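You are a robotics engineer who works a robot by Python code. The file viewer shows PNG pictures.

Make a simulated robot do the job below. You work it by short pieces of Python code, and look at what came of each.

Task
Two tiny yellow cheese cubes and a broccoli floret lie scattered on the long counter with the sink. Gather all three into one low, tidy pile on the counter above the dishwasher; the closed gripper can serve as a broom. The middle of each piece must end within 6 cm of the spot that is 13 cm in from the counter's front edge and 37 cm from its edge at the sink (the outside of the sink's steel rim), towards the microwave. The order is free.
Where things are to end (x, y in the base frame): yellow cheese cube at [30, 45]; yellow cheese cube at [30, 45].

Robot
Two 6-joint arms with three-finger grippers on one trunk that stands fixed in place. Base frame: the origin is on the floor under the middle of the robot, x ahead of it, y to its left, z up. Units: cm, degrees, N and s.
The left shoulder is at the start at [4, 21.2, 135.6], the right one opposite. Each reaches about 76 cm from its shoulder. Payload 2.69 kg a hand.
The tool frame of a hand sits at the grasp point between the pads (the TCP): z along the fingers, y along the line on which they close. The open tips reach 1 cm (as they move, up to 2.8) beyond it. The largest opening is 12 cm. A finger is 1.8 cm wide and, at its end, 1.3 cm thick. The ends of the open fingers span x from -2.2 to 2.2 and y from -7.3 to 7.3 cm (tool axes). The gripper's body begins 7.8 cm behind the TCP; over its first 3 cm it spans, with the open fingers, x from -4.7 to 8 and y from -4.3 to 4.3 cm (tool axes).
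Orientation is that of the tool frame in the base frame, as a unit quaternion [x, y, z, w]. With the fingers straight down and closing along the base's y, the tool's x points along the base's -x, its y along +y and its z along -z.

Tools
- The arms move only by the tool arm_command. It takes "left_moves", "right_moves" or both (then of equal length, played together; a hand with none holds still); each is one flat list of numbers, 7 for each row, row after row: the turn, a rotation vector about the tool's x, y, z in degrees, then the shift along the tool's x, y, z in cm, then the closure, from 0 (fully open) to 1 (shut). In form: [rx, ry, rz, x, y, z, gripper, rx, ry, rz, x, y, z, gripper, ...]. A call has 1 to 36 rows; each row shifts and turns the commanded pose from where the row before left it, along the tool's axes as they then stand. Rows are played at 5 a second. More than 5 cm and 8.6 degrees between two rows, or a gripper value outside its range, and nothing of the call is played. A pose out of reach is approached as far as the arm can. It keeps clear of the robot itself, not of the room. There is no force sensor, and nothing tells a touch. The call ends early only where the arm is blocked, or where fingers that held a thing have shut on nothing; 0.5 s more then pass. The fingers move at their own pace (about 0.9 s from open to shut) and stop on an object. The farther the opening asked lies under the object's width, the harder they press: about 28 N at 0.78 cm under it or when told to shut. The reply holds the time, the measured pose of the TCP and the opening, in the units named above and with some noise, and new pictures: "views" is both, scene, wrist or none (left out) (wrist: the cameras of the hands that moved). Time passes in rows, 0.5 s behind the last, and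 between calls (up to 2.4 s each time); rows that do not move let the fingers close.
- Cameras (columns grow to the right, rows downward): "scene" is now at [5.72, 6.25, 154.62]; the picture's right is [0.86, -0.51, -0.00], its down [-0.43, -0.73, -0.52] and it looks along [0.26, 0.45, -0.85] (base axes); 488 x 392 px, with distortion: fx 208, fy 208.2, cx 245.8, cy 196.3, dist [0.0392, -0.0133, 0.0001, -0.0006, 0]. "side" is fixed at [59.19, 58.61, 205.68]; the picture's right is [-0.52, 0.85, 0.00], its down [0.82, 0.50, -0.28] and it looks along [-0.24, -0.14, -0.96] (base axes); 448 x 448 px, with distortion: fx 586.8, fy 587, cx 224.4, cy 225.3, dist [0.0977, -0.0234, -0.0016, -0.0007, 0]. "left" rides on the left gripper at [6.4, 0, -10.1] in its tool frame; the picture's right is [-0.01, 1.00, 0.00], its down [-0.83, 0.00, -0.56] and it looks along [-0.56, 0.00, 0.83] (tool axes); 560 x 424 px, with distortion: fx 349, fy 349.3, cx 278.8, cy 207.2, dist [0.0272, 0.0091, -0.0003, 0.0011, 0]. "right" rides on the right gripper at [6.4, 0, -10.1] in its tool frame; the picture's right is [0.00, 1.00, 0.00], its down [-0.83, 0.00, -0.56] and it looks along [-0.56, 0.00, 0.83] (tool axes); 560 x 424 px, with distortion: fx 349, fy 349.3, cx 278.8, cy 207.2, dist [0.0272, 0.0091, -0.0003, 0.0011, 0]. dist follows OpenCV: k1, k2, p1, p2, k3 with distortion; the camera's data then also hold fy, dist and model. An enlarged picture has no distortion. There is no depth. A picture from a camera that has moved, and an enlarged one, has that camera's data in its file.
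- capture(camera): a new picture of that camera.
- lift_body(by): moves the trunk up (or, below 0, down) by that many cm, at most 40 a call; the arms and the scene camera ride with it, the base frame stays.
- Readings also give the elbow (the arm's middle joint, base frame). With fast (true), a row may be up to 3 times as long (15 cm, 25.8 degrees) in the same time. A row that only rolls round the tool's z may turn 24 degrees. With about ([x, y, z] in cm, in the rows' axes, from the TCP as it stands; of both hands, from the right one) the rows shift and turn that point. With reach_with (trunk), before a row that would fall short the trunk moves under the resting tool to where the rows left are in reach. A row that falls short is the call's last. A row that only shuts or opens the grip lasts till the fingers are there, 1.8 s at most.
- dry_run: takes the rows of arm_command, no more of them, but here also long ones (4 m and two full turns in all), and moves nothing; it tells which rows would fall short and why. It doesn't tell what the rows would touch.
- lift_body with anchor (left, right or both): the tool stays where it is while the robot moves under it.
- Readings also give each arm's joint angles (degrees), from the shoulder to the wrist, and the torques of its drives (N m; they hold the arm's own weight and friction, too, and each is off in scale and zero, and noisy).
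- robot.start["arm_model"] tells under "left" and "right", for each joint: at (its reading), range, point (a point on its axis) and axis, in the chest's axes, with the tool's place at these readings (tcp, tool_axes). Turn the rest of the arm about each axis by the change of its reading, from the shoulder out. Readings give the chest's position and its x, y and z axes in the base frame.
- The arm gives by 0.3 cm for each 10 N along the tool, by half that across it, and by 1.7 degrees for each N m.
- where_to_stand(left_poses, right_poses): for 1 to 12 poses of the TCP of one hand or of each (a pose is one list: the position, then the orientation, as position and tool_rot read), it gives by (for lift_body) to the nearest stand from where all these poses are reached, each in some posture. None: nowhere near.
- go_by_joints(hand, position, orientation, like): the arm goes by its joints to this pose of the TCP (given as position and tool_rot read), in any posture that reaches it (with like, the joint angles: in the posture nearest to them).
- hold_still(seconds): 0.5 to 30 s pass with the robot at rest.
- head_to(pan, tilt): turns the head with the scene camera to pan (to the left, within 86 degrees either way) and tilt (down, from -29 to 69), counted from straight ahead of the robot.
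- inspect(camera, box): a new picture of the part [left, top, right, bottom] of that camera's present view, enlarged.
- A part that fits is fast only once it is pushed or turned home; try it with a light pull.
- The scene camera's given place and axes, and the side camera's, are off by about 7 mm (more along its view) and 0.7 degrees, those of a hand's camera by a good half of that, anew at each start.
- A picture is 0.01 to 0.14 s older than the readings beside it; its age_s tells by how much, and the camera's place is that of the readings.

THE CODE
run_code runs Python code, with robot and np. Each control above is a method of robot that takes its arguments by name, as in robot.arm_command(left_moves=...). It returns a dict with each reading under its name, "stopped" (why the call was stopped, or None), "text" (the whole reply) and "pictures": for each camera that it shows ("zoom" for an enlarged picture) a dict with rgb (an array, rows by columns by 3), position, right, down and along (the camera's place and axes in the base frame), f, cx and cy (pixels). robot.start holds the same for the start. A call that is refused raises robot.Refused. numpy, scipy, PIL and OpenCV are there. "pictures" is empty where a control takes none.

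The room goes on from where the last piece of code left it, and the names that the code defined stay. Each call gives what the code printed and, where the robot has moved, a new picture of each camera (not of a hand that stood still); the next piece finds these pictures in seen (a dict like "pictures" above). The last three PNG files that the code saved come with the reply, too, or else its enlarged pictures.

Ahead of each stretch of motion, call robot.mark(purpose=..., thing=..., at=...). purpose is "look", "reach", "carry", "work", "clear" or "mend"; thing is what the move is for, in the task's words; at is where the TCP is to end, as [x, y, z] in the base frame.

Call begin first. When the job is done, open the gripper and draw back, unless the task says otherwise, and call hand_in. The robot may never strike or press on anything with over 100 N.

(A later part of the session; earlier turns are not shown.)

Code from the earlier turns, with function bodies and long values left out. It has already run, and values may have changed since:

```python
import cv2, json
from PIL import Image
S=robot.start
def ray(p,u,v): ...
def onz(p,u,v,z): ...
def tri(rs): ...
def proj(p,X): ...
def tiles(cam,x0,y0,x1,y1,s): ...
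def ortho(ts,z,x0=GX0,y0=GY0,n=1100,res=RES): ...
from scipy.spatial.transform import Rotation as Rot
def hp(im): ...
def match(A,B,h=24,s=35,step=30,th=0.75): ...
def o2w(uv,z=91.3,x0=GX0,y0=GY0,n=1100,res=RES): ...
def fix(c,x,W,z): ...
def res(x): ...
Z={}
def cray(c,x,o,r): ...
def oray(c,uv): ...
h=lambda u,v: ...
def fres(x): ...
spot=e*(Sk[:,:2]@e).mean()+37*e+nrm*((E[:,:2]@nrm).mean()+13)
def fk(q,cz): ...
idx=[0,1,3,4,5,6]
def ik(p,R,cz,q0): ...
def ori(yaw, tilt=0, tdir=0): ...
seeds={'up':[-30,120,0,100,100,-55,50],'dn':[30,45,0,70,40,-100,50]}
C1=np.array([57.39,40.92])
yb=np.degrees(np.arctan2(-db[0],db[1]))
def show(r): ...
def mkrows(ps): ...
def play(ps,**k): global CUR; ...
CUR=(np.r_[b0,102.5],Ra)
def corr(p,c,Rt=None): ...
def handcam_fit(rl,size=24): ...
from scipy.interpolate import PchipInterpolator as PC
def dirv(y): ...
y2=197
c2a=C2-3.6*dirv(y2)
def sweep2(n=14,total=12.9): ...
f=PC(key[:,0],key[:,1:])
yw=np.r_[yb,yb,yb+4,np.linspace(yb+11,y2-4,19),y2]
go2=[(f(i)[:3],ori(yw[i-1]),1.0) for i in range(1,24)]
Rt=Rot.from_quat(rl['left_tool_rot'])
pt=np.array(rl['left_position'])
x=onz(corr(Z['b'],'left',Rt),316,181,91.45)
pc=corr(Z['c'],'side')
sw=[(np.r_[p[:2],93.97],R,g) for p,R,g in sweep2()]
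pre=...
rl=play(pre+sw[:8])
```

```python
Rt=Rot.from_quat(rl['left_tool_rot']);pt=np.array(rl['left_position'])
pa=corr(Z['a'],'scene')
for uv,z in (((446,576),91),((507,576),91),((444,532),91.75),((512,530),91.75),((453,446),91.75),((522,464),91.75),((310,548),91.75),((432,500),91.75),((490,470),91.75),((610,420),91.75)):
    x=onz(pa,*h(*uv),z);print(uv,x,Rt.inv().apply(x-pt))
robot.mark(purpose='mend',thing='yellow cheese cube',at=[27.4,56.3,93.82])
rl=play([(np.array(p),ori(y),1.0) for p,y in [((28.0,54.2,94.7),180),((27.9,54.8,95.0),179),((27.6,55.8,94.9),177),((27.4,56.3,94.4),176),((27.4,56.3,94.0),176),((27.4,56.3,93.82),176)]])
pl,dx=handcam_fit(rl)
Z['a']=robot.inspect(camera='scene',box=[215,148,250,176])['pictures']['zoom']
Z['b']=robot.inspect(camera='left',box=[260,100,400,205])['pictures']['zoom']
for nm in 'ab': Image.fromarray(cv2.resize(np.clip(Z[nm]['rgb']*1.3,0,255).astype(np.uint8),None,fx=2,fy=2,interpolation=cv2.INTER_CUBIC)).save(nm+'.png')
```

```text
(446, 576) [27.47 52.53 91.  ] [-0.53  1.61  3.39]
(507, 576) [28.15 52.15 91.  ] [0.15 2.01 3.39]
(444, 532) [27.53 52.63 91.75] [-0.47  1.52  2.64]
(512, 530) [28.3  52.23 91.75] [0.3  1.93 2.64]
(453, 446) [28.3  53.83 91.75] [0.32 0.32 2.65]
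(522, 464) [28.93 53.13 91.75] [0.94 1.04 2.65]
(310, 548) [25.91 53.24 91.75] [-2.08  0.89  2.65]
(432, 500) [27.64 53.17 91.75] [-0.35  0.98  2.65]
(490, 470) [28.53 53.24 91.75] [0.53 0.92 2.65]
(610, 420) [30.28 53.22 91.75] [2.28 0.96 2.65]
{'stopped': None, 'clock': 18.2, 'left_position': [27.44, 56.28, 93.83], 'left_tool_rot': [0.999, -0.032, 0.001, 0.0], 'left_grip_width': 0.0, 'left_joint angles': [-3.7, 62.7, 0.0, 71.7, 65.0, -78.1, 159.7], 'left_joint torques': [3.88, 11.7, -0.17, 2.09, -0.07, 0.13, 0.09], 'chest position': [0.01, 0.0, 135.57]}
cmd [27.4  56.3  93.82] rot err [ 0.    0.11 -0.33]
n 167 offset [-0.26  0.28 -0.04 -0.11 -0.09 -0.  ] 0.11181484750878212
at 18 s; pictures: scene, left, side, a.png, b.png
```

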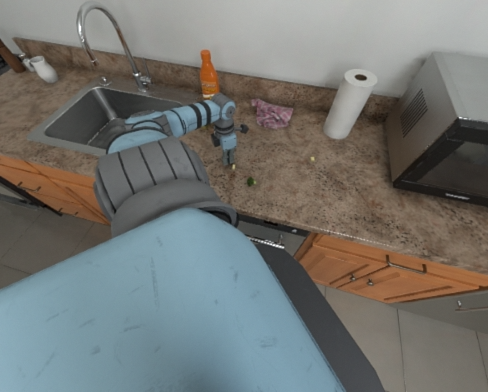

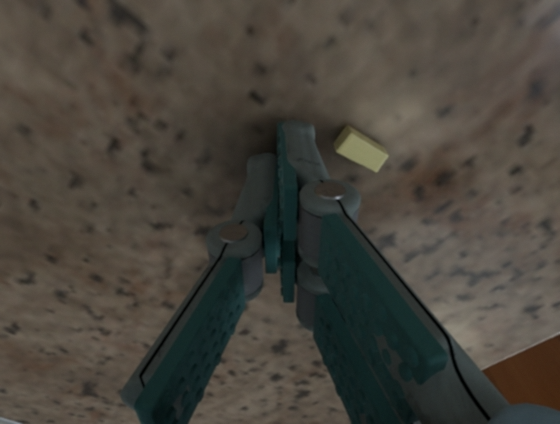

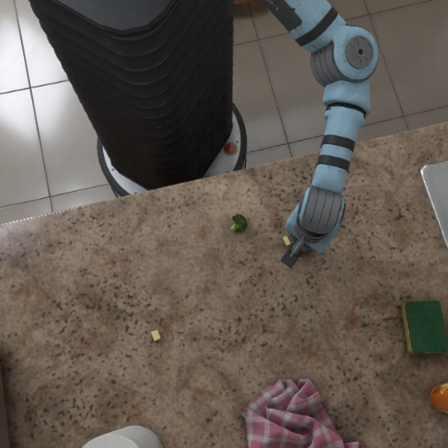

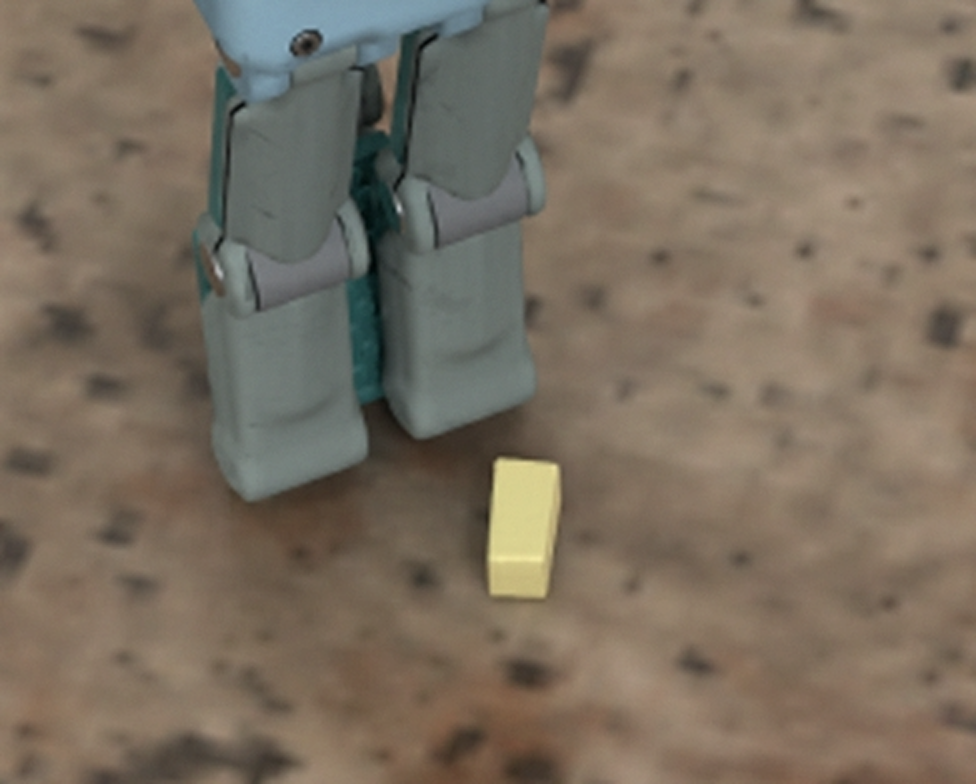

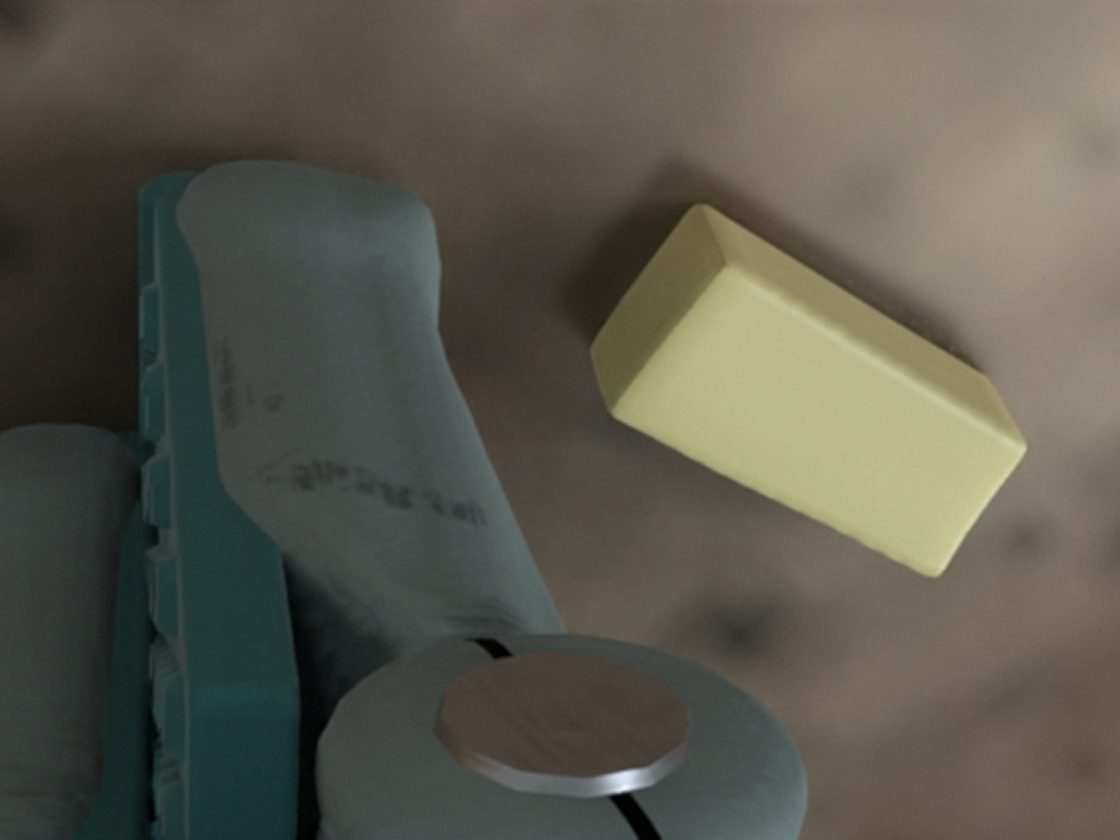

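```python
Rt=Rot.from_quat(rl['left_tool_rot']);pt=np.array(rl['left_position'])
pa=corr(Z['a'],'scene');pb=corr(Z['b'],'left',Rt)
tl=lambda x:Rt.inv().apply(x-pt)
for b_,t_ in (((702,203),(726,266)),((590,352),(612,414)),((990,380),(1028,447))):
    xb=onz(pb,*h(*b_),91.0);x,e_=tri([ray(pb,*h(*t_)),(xb,np.array([0,0,1.]))]);print(tl(xb),x,e_)
print('top corners wrist',[tl(onz(pb,*h(*u),91.78)) for u in ((726,266),(612,414),(936,578),(1028,447))])
print('top corners scene',[tl(onz(pa,*h(*u),91.78)) for u in ((560,463),(496,458),(488,558),(551,556))])
for z in (91.1,91.3,91.5): print(z,[tl(onz(pa,*h(*u),z)) for u in ((250,501),(362,459),(420,439),(530,401))])
```

```text
[2.09 2.88 2.83] [29.34 53.28 91.77] [0.01, 0.01]
[1.34 2.41 2.83] [28.63 53.79 91.72] [0.01, 0.01]
[1.18 4.38 2.83] [28.34 51.84 91.75] [0.0, 0.0]
top corners wrist [array([2.09, 2.86, 2.05]), array([1.37, 2.41, 2.05]), array([0.5 , 4.03, 2.05]), array([1.19, 4.36, 2.05])]
top corners scene [array([1.89, 2.69, 2.05]), array([1.12, 2.22, 2.05]), array([0.28, 3.8 , 2.05]), array([1.08, 4.15, 2.05])]
91.1 [array([-2.1 ,  0.88,  2.73]), array([-0.38,  0.86,  2.73]), array([0.51, 0.88, 2.73]), array([2.2 , 0.92, 2.73])]
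91.3 [array([-2.15,  1.04,  2.53]), array([-0.43,  1.03,  2.53]), array([0.45, 1.05, 2.53]), array([2.14, 1.09, 2.53])]
91.5 [array([-2.2 ,  1.2 ,  2.33]), array([-0.49,  1.19,  2.33]), array([0.39, 1.21, 2.33]), array([2.07, 1.25, 2.33])]
at 18 s; pictures: none, as the robot has not moved
```

```python
robot.mark(purpose='work',thing='yellow cheese cube',at=[27.6,48.2,93.72])
rl=play([(np.array([27.4,y,93.72]),ori(yw_),1.0) for y,yw_ in [(55.8,176),(55.2,176),(54.6,175.5),(54.0,175),(53.4,174.5),(52.8,174),(52.2,173.5),(51.6,173)]])
Z['a']=robot.inspect(camera='scene',box=[215,152,265,192])['pictures']['zoom']
Z['b']=robot.inspect(camera='left',box=[260,100,400,205])['pictures']['zoom']
```

```text
{'stopped': None, 'clock': 20.2, 'left_position': [27.39, 51.61, 93.67], 'left_tool_rot': [0.998, -0.063, 0.0, -0.003], 'left_grip_width': 0.0, 'left_joint angles': [-9.6, 62.7, 0.0, 85.2, 63.2, -78.1, 168.5], 'left_joint torques': [4.25, 11.26, -0.27, 1.8, 0.03, 0.0, -0.01], 'chest position': [-0.0, 0.0, 135.57]}
cmd [27.4  51.6  93.72] rot err [ 0.34 -0.02  0.22]
at 20 s; pictures: scene, left, side, 078_zoom.png, 079_zoom.png
```

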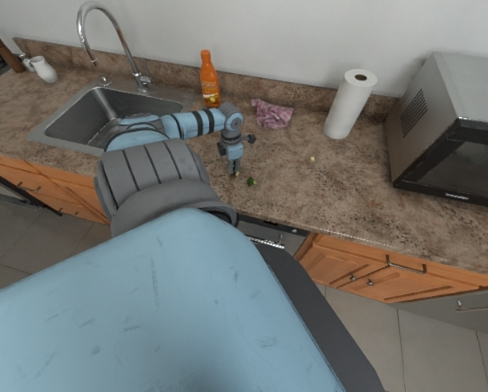

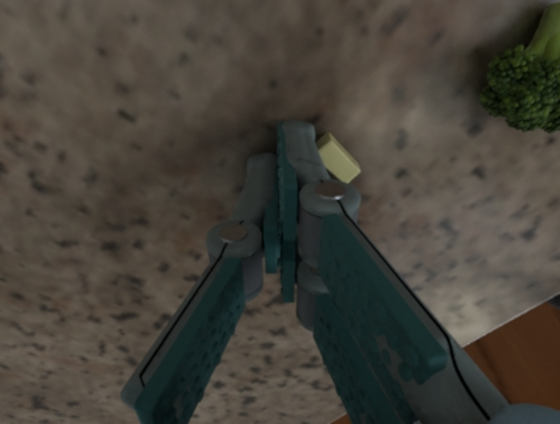

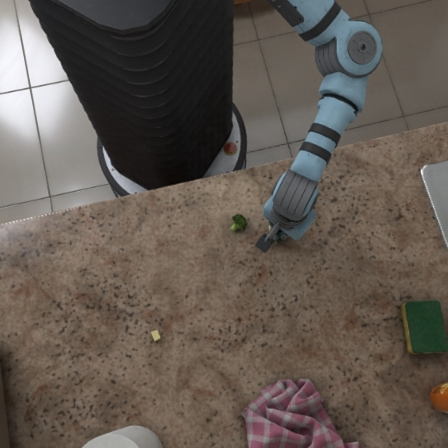

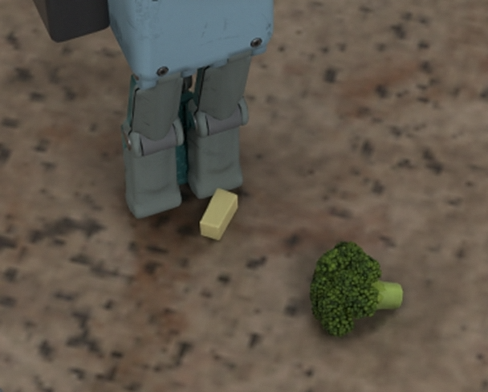

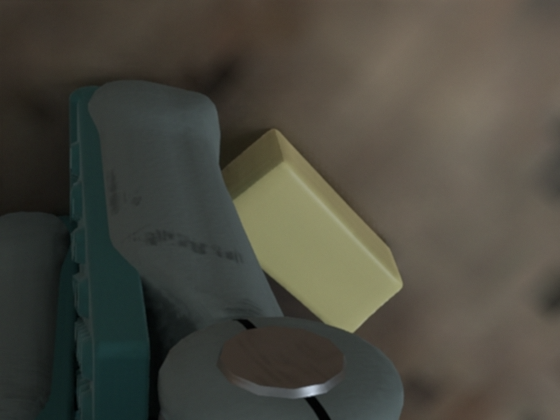

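```python
ps=[(np.array([x,y,93.72]),ori(yw_),1.0) for x,y,yw_ in [(27.45,51.0,172),(27.55,50.3,170.5),(27.65,49.6,169.2),(27.75,48.9,168),(27.85,48.3,167),(27.9,47.9,166.3)]]
q=np.array(rl['left_joint angles'])
for p,R,g in ps:
    q,er=ik(p,R,135.55,q);print(q[6].round(1),end=' ')
robot.mark(purpose='work',thing='yellow cheese cube',at=[27.9,47.9,93.72])
rl=play(ps)
Z['a']=robot.inspect(camera='scene',box=[220,155,270,195])['pictures']['zoom']
```

```text
168.6 168.5 168.6 168.6 168.6 168.6 {'stopped': None, 'clock': 21.9, 'left_position': [27.98, 47.94, 93.65], 'left_tool_rot': [0.993, -0.118, -0.001, 0.0], 'left_grip_width': 0.0, 'left_joint angles': [-9.1, 59.4, 0.0, 92.6, 59.2, -82.3, 168.6], 'left_joint torques': [3.77, 10.21, 0.11, 2.4, 0.09, 0.04, 0.08], 'chest position': [0.02, 0.01, 135.57]}
cmd [27.9  47.9  93.72] rot err [-0.01 -0.11 -0.15]
at 22 s; pictures: scene, left, side, 082_zoom.png
```

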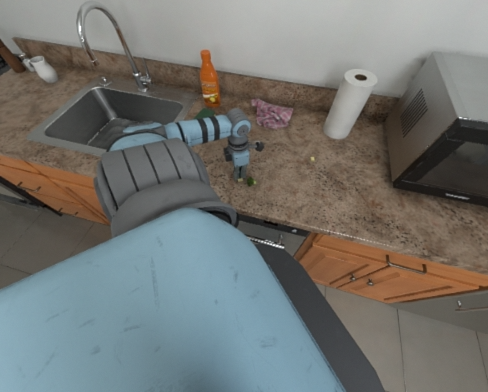

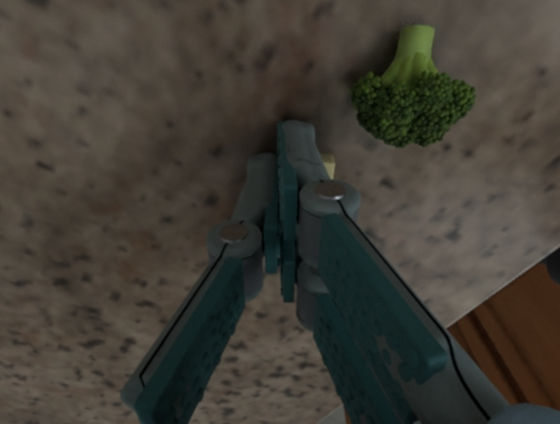

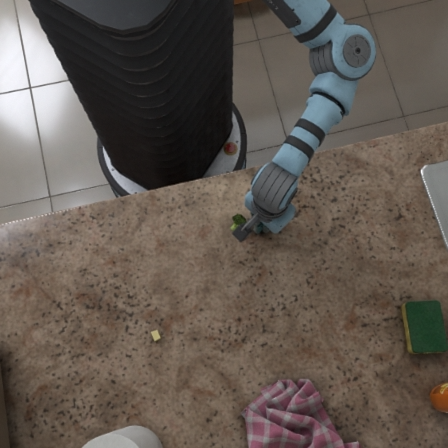

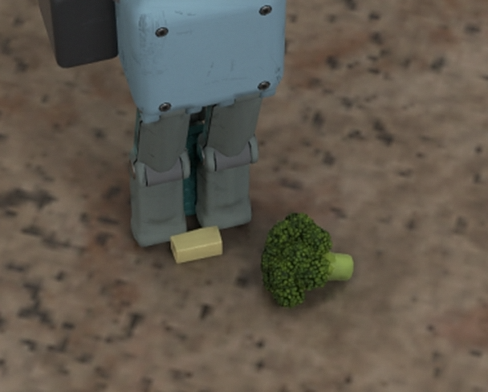

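```python
Z['c']=robot.inspect(camera='side',box=[135,315,175,355])['pictures']['zoom']
pc=corr(Z['c'],'side');im=Z['c']['rgb'].astype(int)
m=((im[...,1]>im[...,2]+35)&(im[...,1]>0.88*im[...,0])).astype(np.uint8)
vs,us=np.nonzero(m);W=np.array([onz(pc,u,v,91.6)[:2] for u,v in zip(us[::5],vs[::5])],np.float32);print(cv2.minAreaRect(W))
PIV=np.array([0,0.81,2.21])
def broom(xy,yaw,lean,z=91.51):
    R=ori(yaw,lean,yaw-90);return (np.r_[xy,z]-R.apply(PIV),R,1.0)
for cz in (120,122,124,126):
    for yaw in (80,90):
        out=[]
        for back,z in ((2.7,94),(2.7,91.5),(1.7,91.5),(-1,91.5),(-4,91.5)):
            for lean in np.arange(0,30,1):
                p,R,_=broom(C1-back*dirv(yaw),yaw,lean,z);q,er=ik(p,R,cz,[60,24,0,35,20,-80,65])
                if er<0.01 and q[3]>22: out.append(lean);break
        print(cz,yaw,out)
    print([ (ik(*broom(xy,yaw,0)[:2],cz,seeds['dn'])[0][5].round(0)) for xy,yaw in (((50,42.5),75),((45,44.5),75),((40,46.5),85),((35,47.5),100),((31.5,46.8),120))])
```

```text
((57.33775329589844, 41.007362365722656), (1.8537142276763916, 1.3054300546646118), 56.24815368652344)
120 80 [np.int64(19), np.int64(20), np.int64(17), np.int64(11), np.int64(3)]
120 90 [np.int64(18), np.int64(19), np.int64(16), np.int64(10), np.int64(3)]
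[np.float64(-109.0), np.float64(-115.0), np.float64(-115.0), np.float64(-115.0), np.float64(-105.0)]
122 80 [np.int64(20), np.int64(21), np.int64(18), np.int64(11), np.int64(4)]
122 90 [np.int64(19), np.int64(20), np.int64(17), np.int64(10), np.int64(3)]
[np.float64(-106.0), np.float64(-115.0), np.float64(-115.0), np.float64(-113.0), np.float64(-103.0)]
124 80 [np.int64(20), np.int64(22), np.int64(19), np.int64(12), np.int64(5)]
124 90 [np.int64(19), np.int64(20), np.int64(18), np.int64(11), np.int64(4)]
[np.float64(-102.0), np.float64(-112.0), np.float64(-115.0), np.float64(-111.0), np.float64(-101.0)]
126 80 [np.int64(21), np.int64(23), np.int64(20), np.int64(13), np.int64(6)]
126 90 [np.int64(20), np.int64(22), np.int64(19), np.int64(12), np.int64(5)]
[np.float64(-98.0), np.float64(-109.0), np.float64(-111.0), np.float64(-108.0), np.float64(-100.0)]
at 22 s; pictures: 084_zoom.png
```

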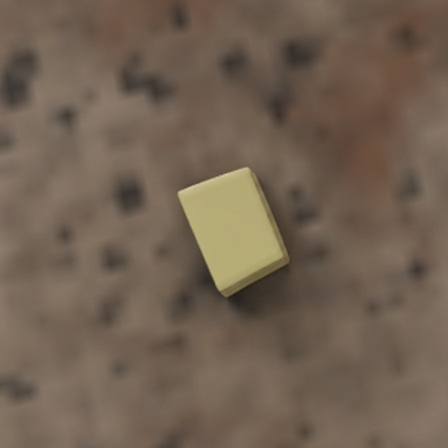

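```python
C1=np.array([57.35,40.97])
y1=82;s1=C1-2.7*dirv(y1)
pE,RE,_=broom(s1,y1,21.5,91.51+13.0)
pS,RS=CUR;bk=-dirv(166)
key=np.array([(0,*pS),(1,*(pS[:2]+0.5*bk),94.1),(2,*(pS[:2]+0.9*bk),95.6),(3,29.6,48.9,97.7),(5,35,48,101.8),(8,45.5,45,105.5),(11,54.5,42.1,106.8),(14,*pE)])
f=PC(key[:,0],key[:,1:])
ps=[]
for i in range(1,15):
    s=np.clip((i-2)/12,0,1);ps.append((f(i),ori(166.3+(y1-166.3)*s,21.5*s,y1-90),1.0))
q=np.array(rl['left_joint angles'])
for p,R,g in ps:
    q,er=ik(p,R,135.55,q);print(p,q[idx].round(0),round(er,2))
d=robot.dry_run(left_moves=mkrows(ps))['text'];print(d)
if d.startswith('every row'):
    pD=broom(s1,y1,21.5,92.0)
    robot.mark(purpose='reach',thing='yellow cheese cube',at=[float(v) for v in pD[0]])
    rl=play(ps)
    if rl['stopped'] is None:
        rl=robot.lift_body(by=-10);show(rl);CUR=(CUR[0]-[0,0,10],CUR[1])
```

```text
[28.02 48.39 94.1 ] [ -9.  60.  92.  60. -82. 168.] 0.0
[28.12 48.77 95.6 ] [-10.  64.  93.  63. -82. 169.] 0.0
[29.6 48.9 97.7] [ -7.  66.  94.  66. -82. 163.] 0.0
[32.01 48.6  99.88] [ -0.  64.  93.  64. -87. 155.] 0.0
[ 35.   48.  101.8] [  9.  59.  91.  60. -95. 146.] 0.0
[ 38.35  47.17 103.31] [  19.   53.   87.   53. -100.  136.] 0.0
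[ 42.01  46.08 104.6 ] [  28.   46.   82.   45. -104.  126.] 0.0
[ 45.5  45.  105.5] [  36.   40.   76.   38. -105.  115.] 0.0
[ 48.77  43.96 106.11] [  43.   35.   69.   33. -103.  106.] 0.0
[ 51.88  42.93 106.59] [  49.   31.   61.   28. -100.   96.] 0.0
[ 54.5  42.1 106.8] [ 54.  28.  53.  24. -95.  87.] 0.0
[ 56.65  41.48 106.83] [ 58.  26.  46.  22. -90.  78.] 0.0
[ 58.51  40.96 106.86] [ 62.  25.  38.  21. -84.  70.] 0.0
[ 59.97  40.6  106.86] [ 66.  24.  30.  20. -79.  61.] 0.0
every row is in reach
{'stopped': None, 'clock': 25.0, 'left_position': [59.97, 40.64, 106.84], 'left_tool_rot': [-0.645, 0.741, -0.14, 0.12], 'left_grip_width': 0.0, 'left_joint angles': [65.3, 23.7, 0.0, 30.9, 19.9, -79.1, 61.5], 'left_joint torques': [12.19, 2.62, -0.16, 5.07, 0.31, 0.43, 0.08], 'chest position': [0.06, -0.03, 135.57]}
cmd [ 59.97  40.6  106.86] rot err [-0.24  0.13 -0.1 ]
{'stopped': None, 'clock': 26.8, 'left_position': [60.03, 40.62, 96.81], 'left_tool_rot': [-0.646, 0.74, -0.142, 0.123], 'left_grip_width': 0.0, 'left_joint angles': [65.3, 23.6, 0.0, 30.9, 19.9, -78.9, 61.6], 'left_joint torques': [11.92, 2.3, -0.2, 5.01, 0.38, 0.54, 0.02], 'chest position': [-0.02, 0.0, 125.47]}
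at 27 s; pictures: scene, right, left, side
```

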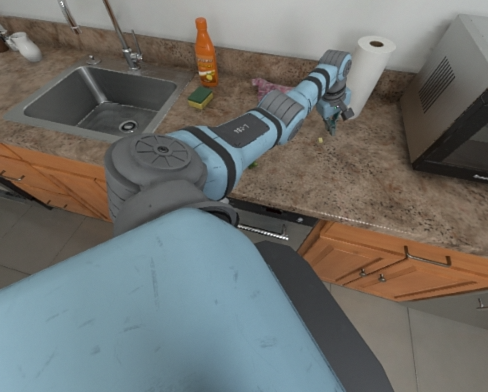

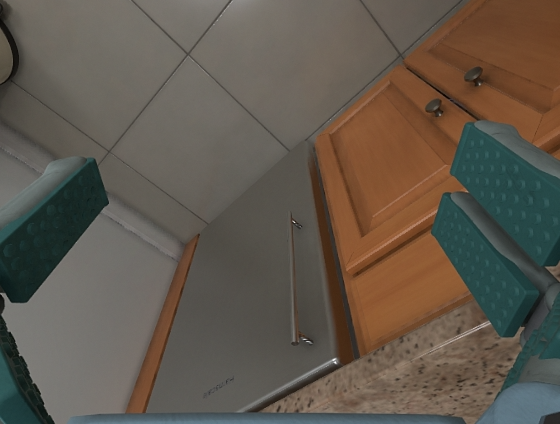

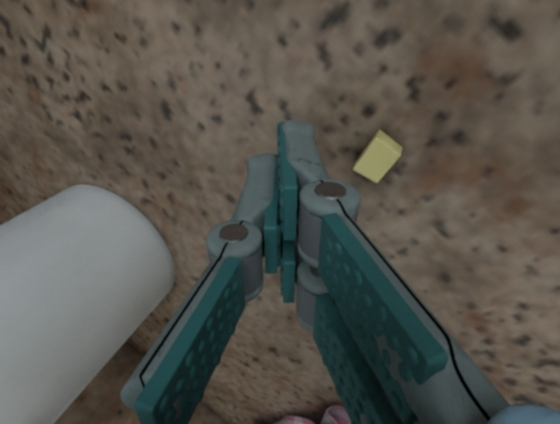

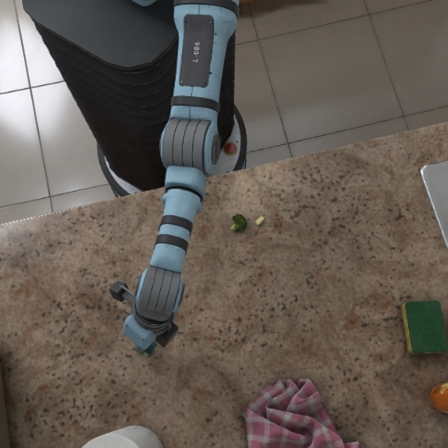

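```python
Rt=Rot.from_quat(rl['left_tool_rot']);pt=np.array(rl['left_position'])
pl,dx=handcam_fit(rl)
Z['b']=robot.inspect(camera='left',box=[300,100,440,205])['pictures']['zoom'];pb=corr(Z['b'],'left',Rt)
def cheese_px(im):
    im=im.astype(int);m=((im[...,1]>im[...,2]+30)&(im[...,1]>0.9*im[...,0])&(im[...,1]<1.08*im[...,0])).astype(np.uint8)
    n,lab,st,ce=cv2.connectedComponentsWithStats(m);o=np.argsort(-st[1:,4])+1
    return [(ce[i],st[i,4]) for i in o[:3]]
c=cheese_px(Z['b']['rgb']);print(c);print(onz(pb,*c[0][0],91.5))
Z['c']=robot.inspect(camera='side',box=[210,190,290,270])['pictures']['zoom'];pc=corr(Z['c'],'side')
c=cheese_px(Z['c']['rgb']);print(c,onz(pc,*c[0][0],91.4))
Image.fromarray(ortho([pc],92,24,38,500,0.03)).save('pile.png');Image.fromarray(Z['b']['rgb']).save('b.png')
```

```text
n 228 offset [ 0.17  0.22  0.16 -0.13  0.23  0.05] 0.19563683143559274
[(array([314.43, 228.8 ]), np.int32(22080))]
[57.17 40.71 91.5 ]
[(array([277.94, 169.32]), np.int32(1193)), (array([120.57, 208.26]), np.int32(46)), (array([131.5, 227. ]), np.int32(12))] [27.38 46.33 91.4 ]
at 27 s; pictures: pile.png, b.png
```

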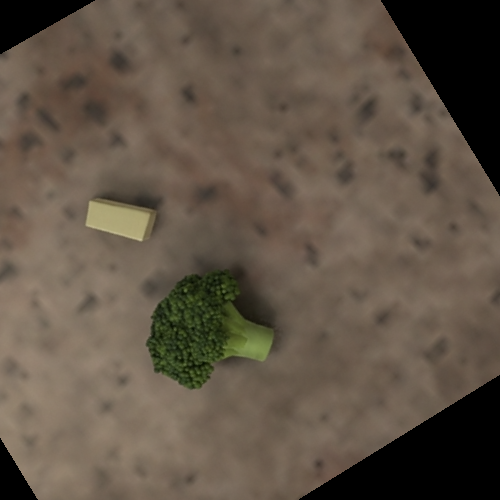

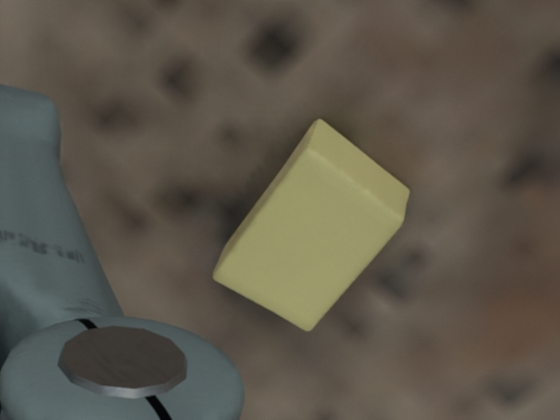

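```python
c0=np.array([57.15,40.38]);d1=dirv(82)
ps=[broom(c0-2.7*d1+[0.1,0.3],82,21.5,93.4),broom(c0-2.7*d1,82,21.7,92.3),broom(c0-2.6*d1,82,21.7,91.65),broom(c0-2.4*d1,82,21.3,91.42)]
p=c0-2.4*d1;tr=0
for st,yaw in [(0.5,82),(0.6,82),(0.7,81),(0.8,80),(0.8,79),(0.9,78),(0.9,76.5),(1.0,75),(1.0,73.5),(1.0,72),(1.0,70.5),(0.8,69)]:
    p=p+st*dirv(yaw);tr+=st;ps.append(broom(p,yaw,max(0,21.3-2.2*tr),91.42+0.005*tr))
pv=p.copy()
q=np.array(rl['left_joint angles'])
for p_,R,g in ps:
    q,er=ik(p_,R,125.5,q);print(p_,q[idx].round(0),round(er,2))
d=robot.dry_run(left_moves=mkrows(ps))['text'];print(d)
if d.startswith('every row'):
    robot.mark(purpose='work',thing='yellow cheese cube',at=[31.5,47.4,93.7])
    rl=play(ps)
    Z['b']=robot.inspect(camera='left',box=[260,100,400,205])['pictures']['zoom']
    u,v=proj(S['pictures']['side'],np.r_[pv,91.5])[0].astype(int).tolist()
    Z['c']=robot.inspect(camera='side',box=[u-40,v-40,u+40,v+40])['pictures']['zoom']
    Z['a']=robot.inspect(camera='scene',box=[270,120,330,168])['pictures']['zoom']
```

```text
[59.87 40.31 95.75] [ 64.  23.  31.  20. -78.  62.] 0.0
[59.76 40.01 94.65] [ 62.  23.  31.  21. -76.  62.] 0.0
[59.66 40.03 94.  ] [ 62.  23.  31.  21. -75.  62.] 0.0
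[59.48 40.05 93.77] [ 62.  23.  31.  21. -76.  62.] 0.0
[59.03 40.12 93.78] [ 61.  23.  32.  20. -77.  62.] 0.0
[58.49 40.19 93.78] [ 61.  23.  33.  20. -79.  62.] 0.0
[57.86 40.29 93.78] [ 61.  23.  33.  19. -81.  61.] 0.0
[57.14 40.42 93.78] [ 61.  24.  34.  19. -83.  61.] 0.0
[56.43 40.55 93.78] [ 61.  24.  34.  18. -85.  60.] 0.0
[55.62 40.72 93.77] [ 61.  24.  35.  18. -88.  59.] 0.0
[54.83 40.9  93.76] [ 61.  24.  35.  17. -90.  57.] 0.0
[53.94 41.12 93.75] [ 61.  24.  35.  16. -92.  56.] 0.0
[53.06 41.37 93.73] [ 61.  24.  36.  15. -94.  54.] 0.0
[52.19 41.64 93.71] [ 61.  24.  36.  14. -96.  52.] 0.0
[51.32 41.93 93.69] [ 60.  25.  36.  13. -98.  51.] 0.0
[50.61 42.18 93.68] [  59.   25.   39.   13. -100.   50.] 0.0
every row is in reach
{'stopped': None, 'clock': 30.4, 'left_position': [50.7, 42.14, 93.6], 'left_tool_rot': [-0.567, 0.824, 0.001, 0.002], 'left_grip_width': 0.0, 'left_joint angles': [58.6, 24.9, 0.0, 39.4, 12.7, -100.0, 49.8], 'left_joint torques': [11.48, 3.14, -0.12, 4.34, -0.06, -0.05, -0.01], 'chest position': [-0.01, 0.01, 125.48]}
cmd [50.61 42.18 93.68] rot err [ 0.04 -0.25 -0.06]
at 30 s; pictures: scene, left, side, 094_zoom.png, 095_zoom.png, 096_zoom.png
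```

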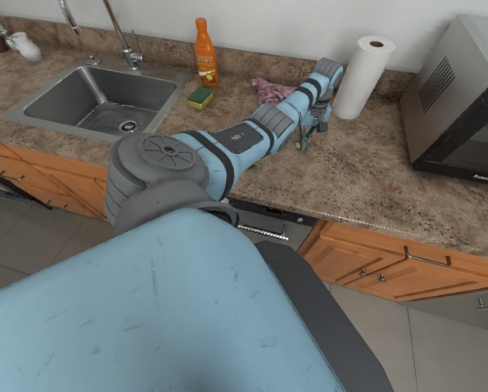

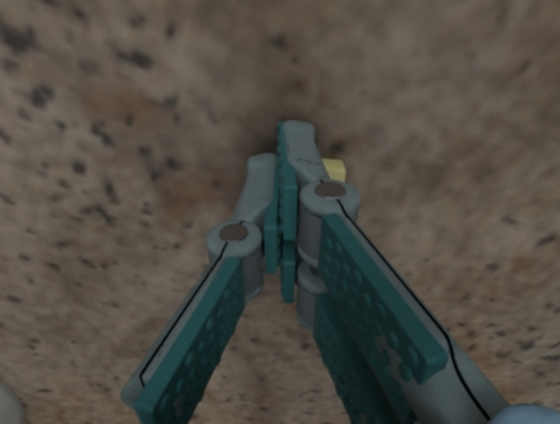

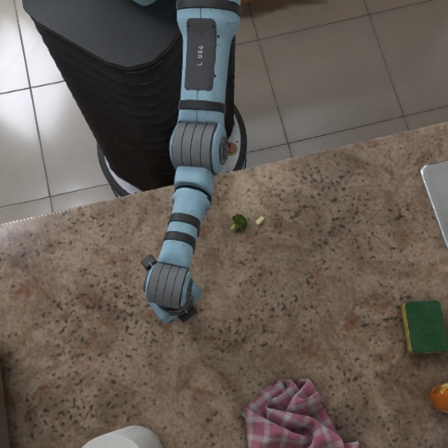

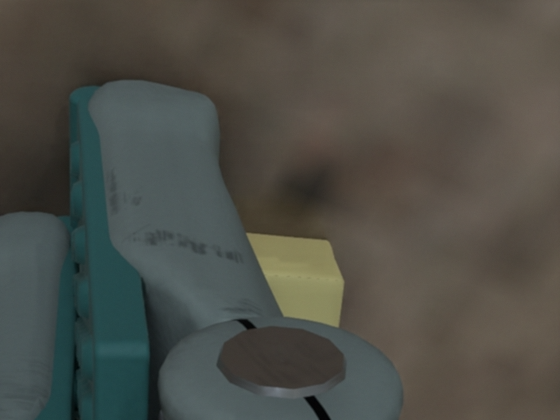

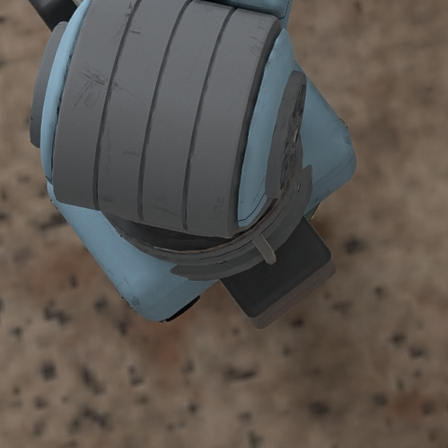

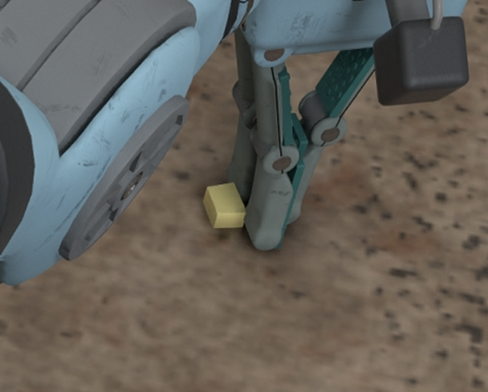

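```python
A=CUR[0][:2]+2.0*dirv(69);D=np.array([29.9,46.1]);ye=124
t=np.linspace(0,1,400)[:,None];Bz=(1-t)**3*A+3*(1-t)**2*t*(A+8*dirv(69))+3*(1-t)*t**2*(D-5*dirv(ye))+t**3*D
s=np.r_[0,np.cumsum(np.linalg.norm(np.diff(Bz,axis=0),axis=1))];g=np.gradient(Bz,axis=0);yaws=np.degrees(np.arctan2(-g[:,0],g[:,1]))
st=np.r_[0.6,0.9,[1.1]*14,1.0,0.9,0.8,0.6,0.4];ss=np.cumsum(st)/st.sum()*s[-1]
ps=[]
for x in ss:
    yw_=np.interp(x,s,yaws);pc_=np.array([np.interp(x,s,Bz[:,k]) for k in (0,1)])
    ps.append((np.r_[pc_-2.0*dirv(yw_),93.69+0.03*x/s[-1]],ori(yw_),1.0))
bro=o2w([(232,272),(240,290),(274,328),(265,361),(205,272)],92,24,38,500,0.03)
q=np.array(rl['left_joint angles'])
for p_,R,_ in ps:
    q,er=ik(p_,R,125.5,q);loc=R.inv().apply(bro-p_);cl=np.hypot(np.maximum(abs(loc[:,0])-2.25,0),np.maximum(abs(loc[:,1]-0.75)-0.75,0)).min()
    print(p_,q[idx].round(0),round(er,2),round(cl,1))
d=robot.dry_run(left_moves=mkrows(ps))['text'];print(d)
if d.startswith('every row'):
    robot.mark(purpose='work',thing='yellow cheese cube',at=[float(v) for v in ps[-1][0]])
    rl=play(ps)
    Z['b']=robot.inspect(camera='left',box=[220,0,500,210])['pictures']['zoom']
```

```text
[50.07 42.38 93.69] [  57.   26.   42.   14. -102.   50.] 0.0 15.8
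[49.27 42.69 93.69] [  55.   27.   47.   16. -104.   50.] 0.0 15.0
[48.28 43.07 93.69] [  52.   28.   52.   18. -106.   51.] 0.0 13.9
[47.3  43.46 93.7 ] [  49.   30.   56.   20. -108.   52.] 0.0 12.9
[46.32 43.84 93.7 ] [  47.   31.   60.   22. -109.   53.] 0.0 11.9
[45.34 44.23 93.7 ] [  44.   33.   63.   24. -110.   55.] 0.0 10.9
[44.35 44.6  93.7 ] [  42.   34.   66.   27. -111.   56.] 0.0 10.0
[43.37 44.98 93.7 ] [  40.   36.   69.   29. -112.   58.] 0.0 9.0
[42.38 45.34 93.7 ] [  37.   38.   72.   32. -113.   61.] 0.0 8.1
[41.38 45.69 93.7 ] [  35.   40.   75.   35. -113.   63.] 0.0 7.1
[40.38 46.03 93.71] [  32.   42.   77.   38. -113.   67.] 0.0 6.2
[39.38 46.35 93.71] [  30.   44.   80.   41. -112.   70.] 0.0 5.4
[38.36 46.64 93.71] [  27.   46.   82.   44. -112.   75.] 0.0 4.6
[37.33 46.91 93.71] [  25.   48.   85.   47. -111.   80.] 0.0 3.8
[36.29 47.13 93.71] [  22.   51.   87.   50. -110.   86.] 0.0 3.1
[35.23 47.31 93.71] [  18.   54.   89.   54. -108.   94.] 0.0 2.5
[34.25 47.41 93.72] [  15.   57.   92.   57. -106.  102.] 0.0 2.0
[33.36 47.44 93.72] [  12.   59.   94.   60. -104.  111.] 0.0 1.5
[32.56 47.39 93.72] [   9.   62.   96.   63. -101.  120.] 0.0 1.0
[31.95 47.31 93.72] [  6.  64.  97.  65. -99. 127.] 0.0 0.6
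[31.56 47.21 93.72] [  4.  66.  99.  67. -98. 132.] 0.0 0.3
every row is in reach
{'stopped': None, 'clock': 35.2, 'left_position': [31.62, 47.01, 93.61], 'left_tool_rot': [0.882, -0.471, 0.001, 0.001], 'left_grip_width': 0.0, 'left_joint angles': [3.8, 65.7, 0.0, 98.7, 66.6, -97.2, 131.8], 'left_joint torques': [5.25, 9.79, -0.39, 1.74, -0.05, 0.04, 0.02], 'chest position': [-0.02, 0.0, 125.48]}
cmd [31.56 47.21 93.72] rot err [-0.05  0.16  0.02]
at 35 s; pictures: scene, left, side, 100_zoom.png
```

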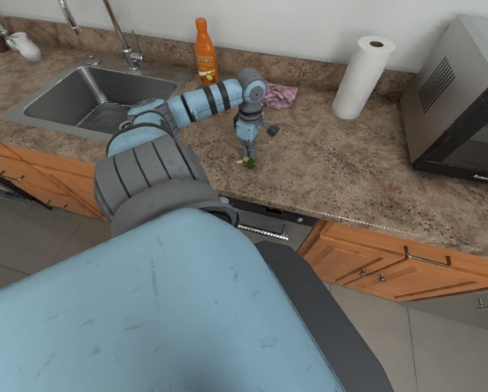

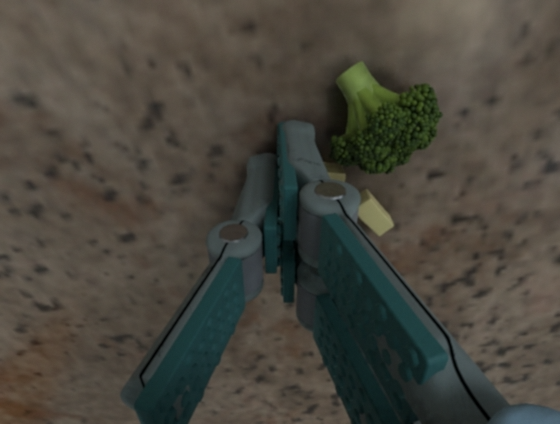

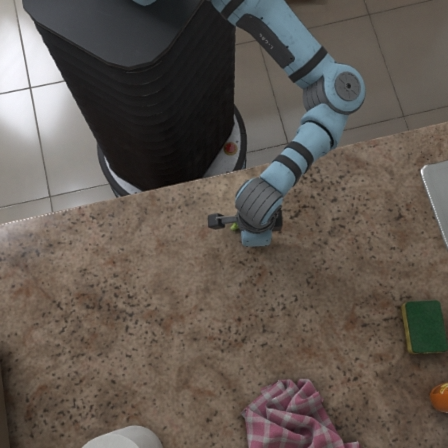

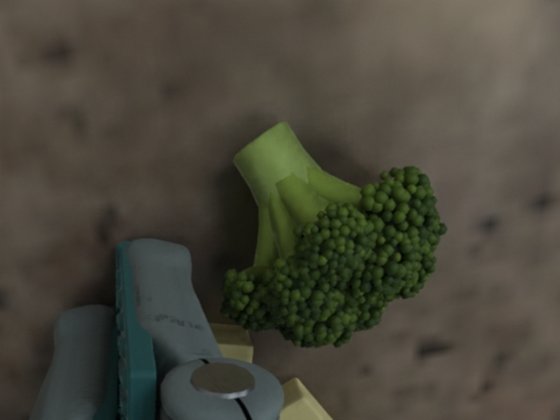

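```python
pS,RS=CUR;bk=-dirv(124)
key=np.array([(0,*pS),(1,*(pS[:2]+0.6*bk),94.0),(2,*(pS[:2]+1.4*bk),95.4),(3,*(pS[:2]+2.2*bk),97.8),(5,34.8,50.6,103),(7,35.7,53,107.6),(9,36,54.2,109.6)])
f=PC(key[:,0],key[:,1:]);gs=[1,1,1,.85,.6,.35,.1,0,0]
ps=[(f(i),ori(124,8*max(0,i-2)/7,45),gs[i-1]) for i in range(1,10)]
q=np.array(rl['left_joint angles'])
for p_,R,_ in ps:
    q,er=ik(p_,R,125.5,q);print(p_,q[idx].round(0),round(er,2))
d=robot.dry_run(left_moves=mkrows(ps))['text'];print(d)
if d.startswith('every row'):
    robot.mark(purpose='clear',thing='pile of cheese cubes and broccoli floret',at=[float(v) for v in ps[-1][0]])
    rl=play(ps)
    Z['c']=robot.inspect(camera='side',box=[210,190,290,270])['pictures']['zoom'];pc=corr(Z['c'],'side')
    for c,a in cheese_px(Z['c']['rgb'])[:2]:
        x=onz(pc,*c,91.45)[:2];print('cheese',a,x,np.linalg.norm(x-spot),np.linalg.norm(x-[30,45]))
    im=Z['c']['rgb'].astype(int);vs,us=np.nonzero(im[...,1]>1.1*im[...,0]+2)
    x=onz(pc,us.mean(),vs.mean(),92.3)[:2];print('broccoli',x,np.linalg.norm(x-spot))
    Z['a']=robot.inspect(camera='scene',box=[215,135,280,187])['pictures']['zoom']
```

```text
[32.06 47.55 94.  ] [   7.   64.   97.   65. -100.  130.] 0.0
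[32.72 48.   95.4 ] [  10.   64.   95.   65. -103.  129.] 0.0
[33.39 48.44 97.8 ] [  14.   65.   96.   65. -106.  129.] 0.0
[ 34.13  49.39 100.41] [  20.   65.   94.   65. -110.  127.] 0.0
[ 34.8  50.6 103. ] [  26.   65.   92.   63. -114.  124.] 0.0
[ 35.33  51.88 105.56] [  29.   67.   90.   63. -115.  122.] 0.55
[ 35.7  53.  107.6] [  31.   68.   89.   64. -115.  121.] 1.12
[ 35.91  53.73 108.86] [  33.   69.   88.   63. -115.  120.] 1.36
[ 36.   54.2 109.6] [  34.   70.   88.   63. -115.  119.] 1.37
left hand would fall short: row 6, 7 (row 6: joint 5 at its end (1 is at the shoulder); short by 1.1 cm and 0.0 degrees; another posture of the arm reaches the last pose; with reach_with the robot looks for a place from which the rows are in reach)
at 35 s; pictures: scene, side
```

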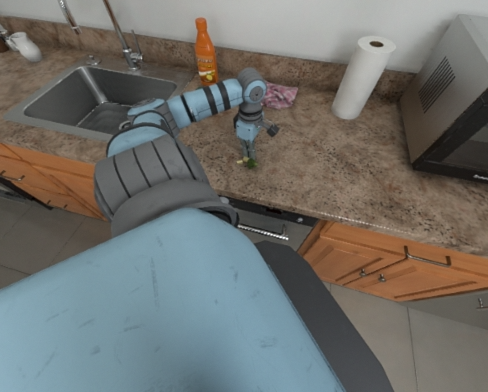

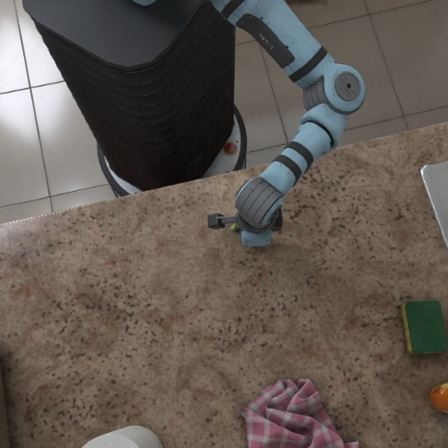

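```python
key=np.array([(0,*pS),(1,*(pS[:2]+0.6*bk),94.0),(2,*(pS[:2]+1.4*bk),95.4),(3,*(pS[:2]+2.6*bk),97.8),(5,37,51.5,103),(7,40.5,55,107.6),(9,42,57,109.6)])
f=PC(key[:,0],key[:,1:])
ps=[(f(i),ori(124,22*max(0,i-2)/7,35),gs[i-1]) for i in range(1,10)]
q=np.array(rl['left_joint angles'])
for p_,R,_ in ps:
    q,er=ik(p_,R,125.5,q);print(p_,q[idx].round(0),round(er,2))
d=robot.dry_run(left_moves=mkrows(ps))['text'];print(d)
if d.startswith('every row'):
    robot.mark(purpose='clear',thing='pile of cheese cubes and broccoli floret',at=[float(v) for v in ps[-1][0]])
    rl=play(ps)
    Z['c']=robot.inspect(camera='side',box=[210,190,290,270])['pictures']['zoom']
    Z['a']=robot.inspect(camera='scene',box=[220,140,275,184])['pictures']['zoom']
    for k,cam in (('c','side'),('a','scene')):
        pc=corr(Z[k],cam)
        for c,a in cheese_px(Z[k]['rgb'])[:2]:
            x=onz(pc,*c,91.45)[:2];print(cam,'cheese',a,x,np.linalg.norm(x-spot),np.linalg.norm(x-[30,45]))
        im=Z[k]['rgb'].astype(int);vs,us=np.nonzero((im[...,1]>1.1*im[...,0]+2)&(im[...,1]>1.4*im[...,2]))
        if len(us): x=onz(pc,us.mean(),vs.mean(),92.3)[:2];print(cam,'broccoli',x,np.linalg.norm(x-spot))
```

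```text
[32.06 47.55 94.  ] [   7.   64.   97.   65. -100.  130.] 0.0
[32.72 48.   95.4 ] [  10.   64.   95.   65. -103.  129.] 0.0
[33.72 48.67 97.8 ] [  13.   66.   97.   66. -103.  130.] 0.0
[ 35.24  49.91 100.41] [  18.   66.   95.   63. -105.  128.] 0.0
[ 37.   51.5 103. ] [  26.   64.   92.   59. -109.  123.] 0.0
[ 38.91  53.32 105.56] [  34.   61.   86.   52. -112.  117.] 0.0
[ 40.5  55.  107.6] [  41.   59.   82.   46. -112.  112.] 0.0
[ 41.45  56.16 108.86] [  43.   59.   80.   44. -110.  109.] 0.0
[ 42.   57.  109.6] [  43.   60.   81.   44. -108.  109.] 0.0
every row is in reach
{'stopped': None, 'clock': 37.5, 'left_position': [42.03, 56.97, 109.62], 'left_tool_rot': [0.867, -0.461, 0.087, -0.167], 'left_grip_width': 12.02, 'left_joint angles': [43.3, 59.8, 0.0, 80.5, 43.8, -107.8, 109.3], 'left_joint torques': [7.29, 8.6, -0.1, 3.16, -0.11, 0.47, 0.09], 'chest position': [-0.02, 0.02, 125.48]}
cmd [ 42.   57.  109.6] rot err [-0.29  0.2  -0.04]
side cheese 1682 [29.74 46.38] 1.12594612910113 1.4019477857510558
side cheese 268 [28.04 46.07] 2.297940879361667 2.236045749675125
side broccoli [30.08 43.14] 2.2250332374653046
scene cheese 1814 [29.78 46.42] 1.1429374166925248 1.4322119637153552
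scene cheese 1462 [27.39 46.24] 2.9638488177181435 2.888157999004141
scene broccoli [30.1  43.18] 2.1793481746375547
at 37 s; pictures: scene, left, side, 106_zoom.png, 107_zoom.png
```

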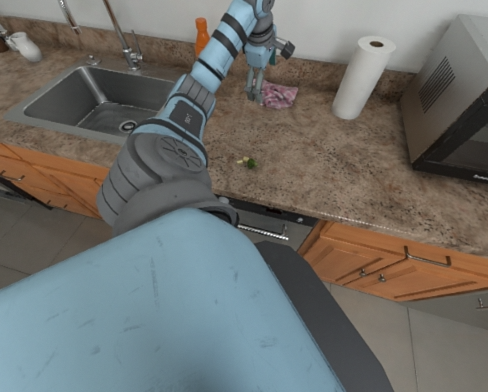

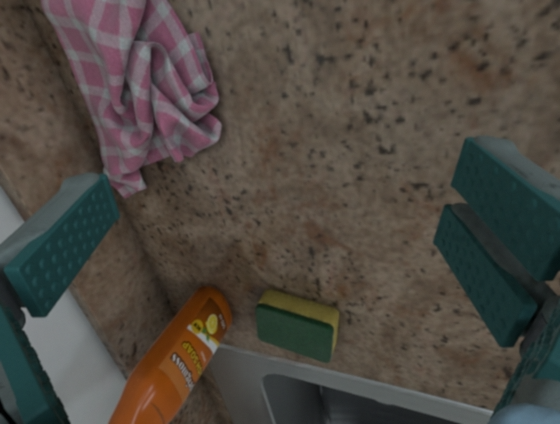

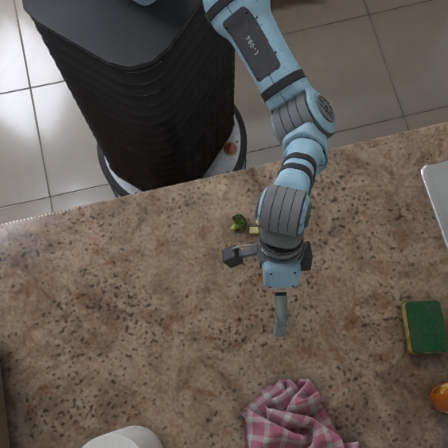

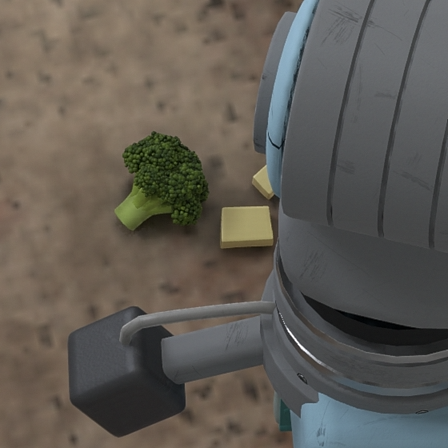

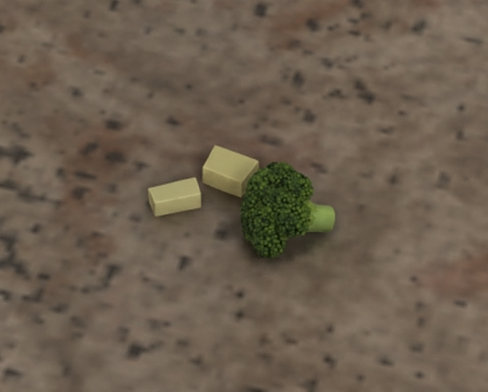

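Request:
hand_in()

```text
Handed in.
```

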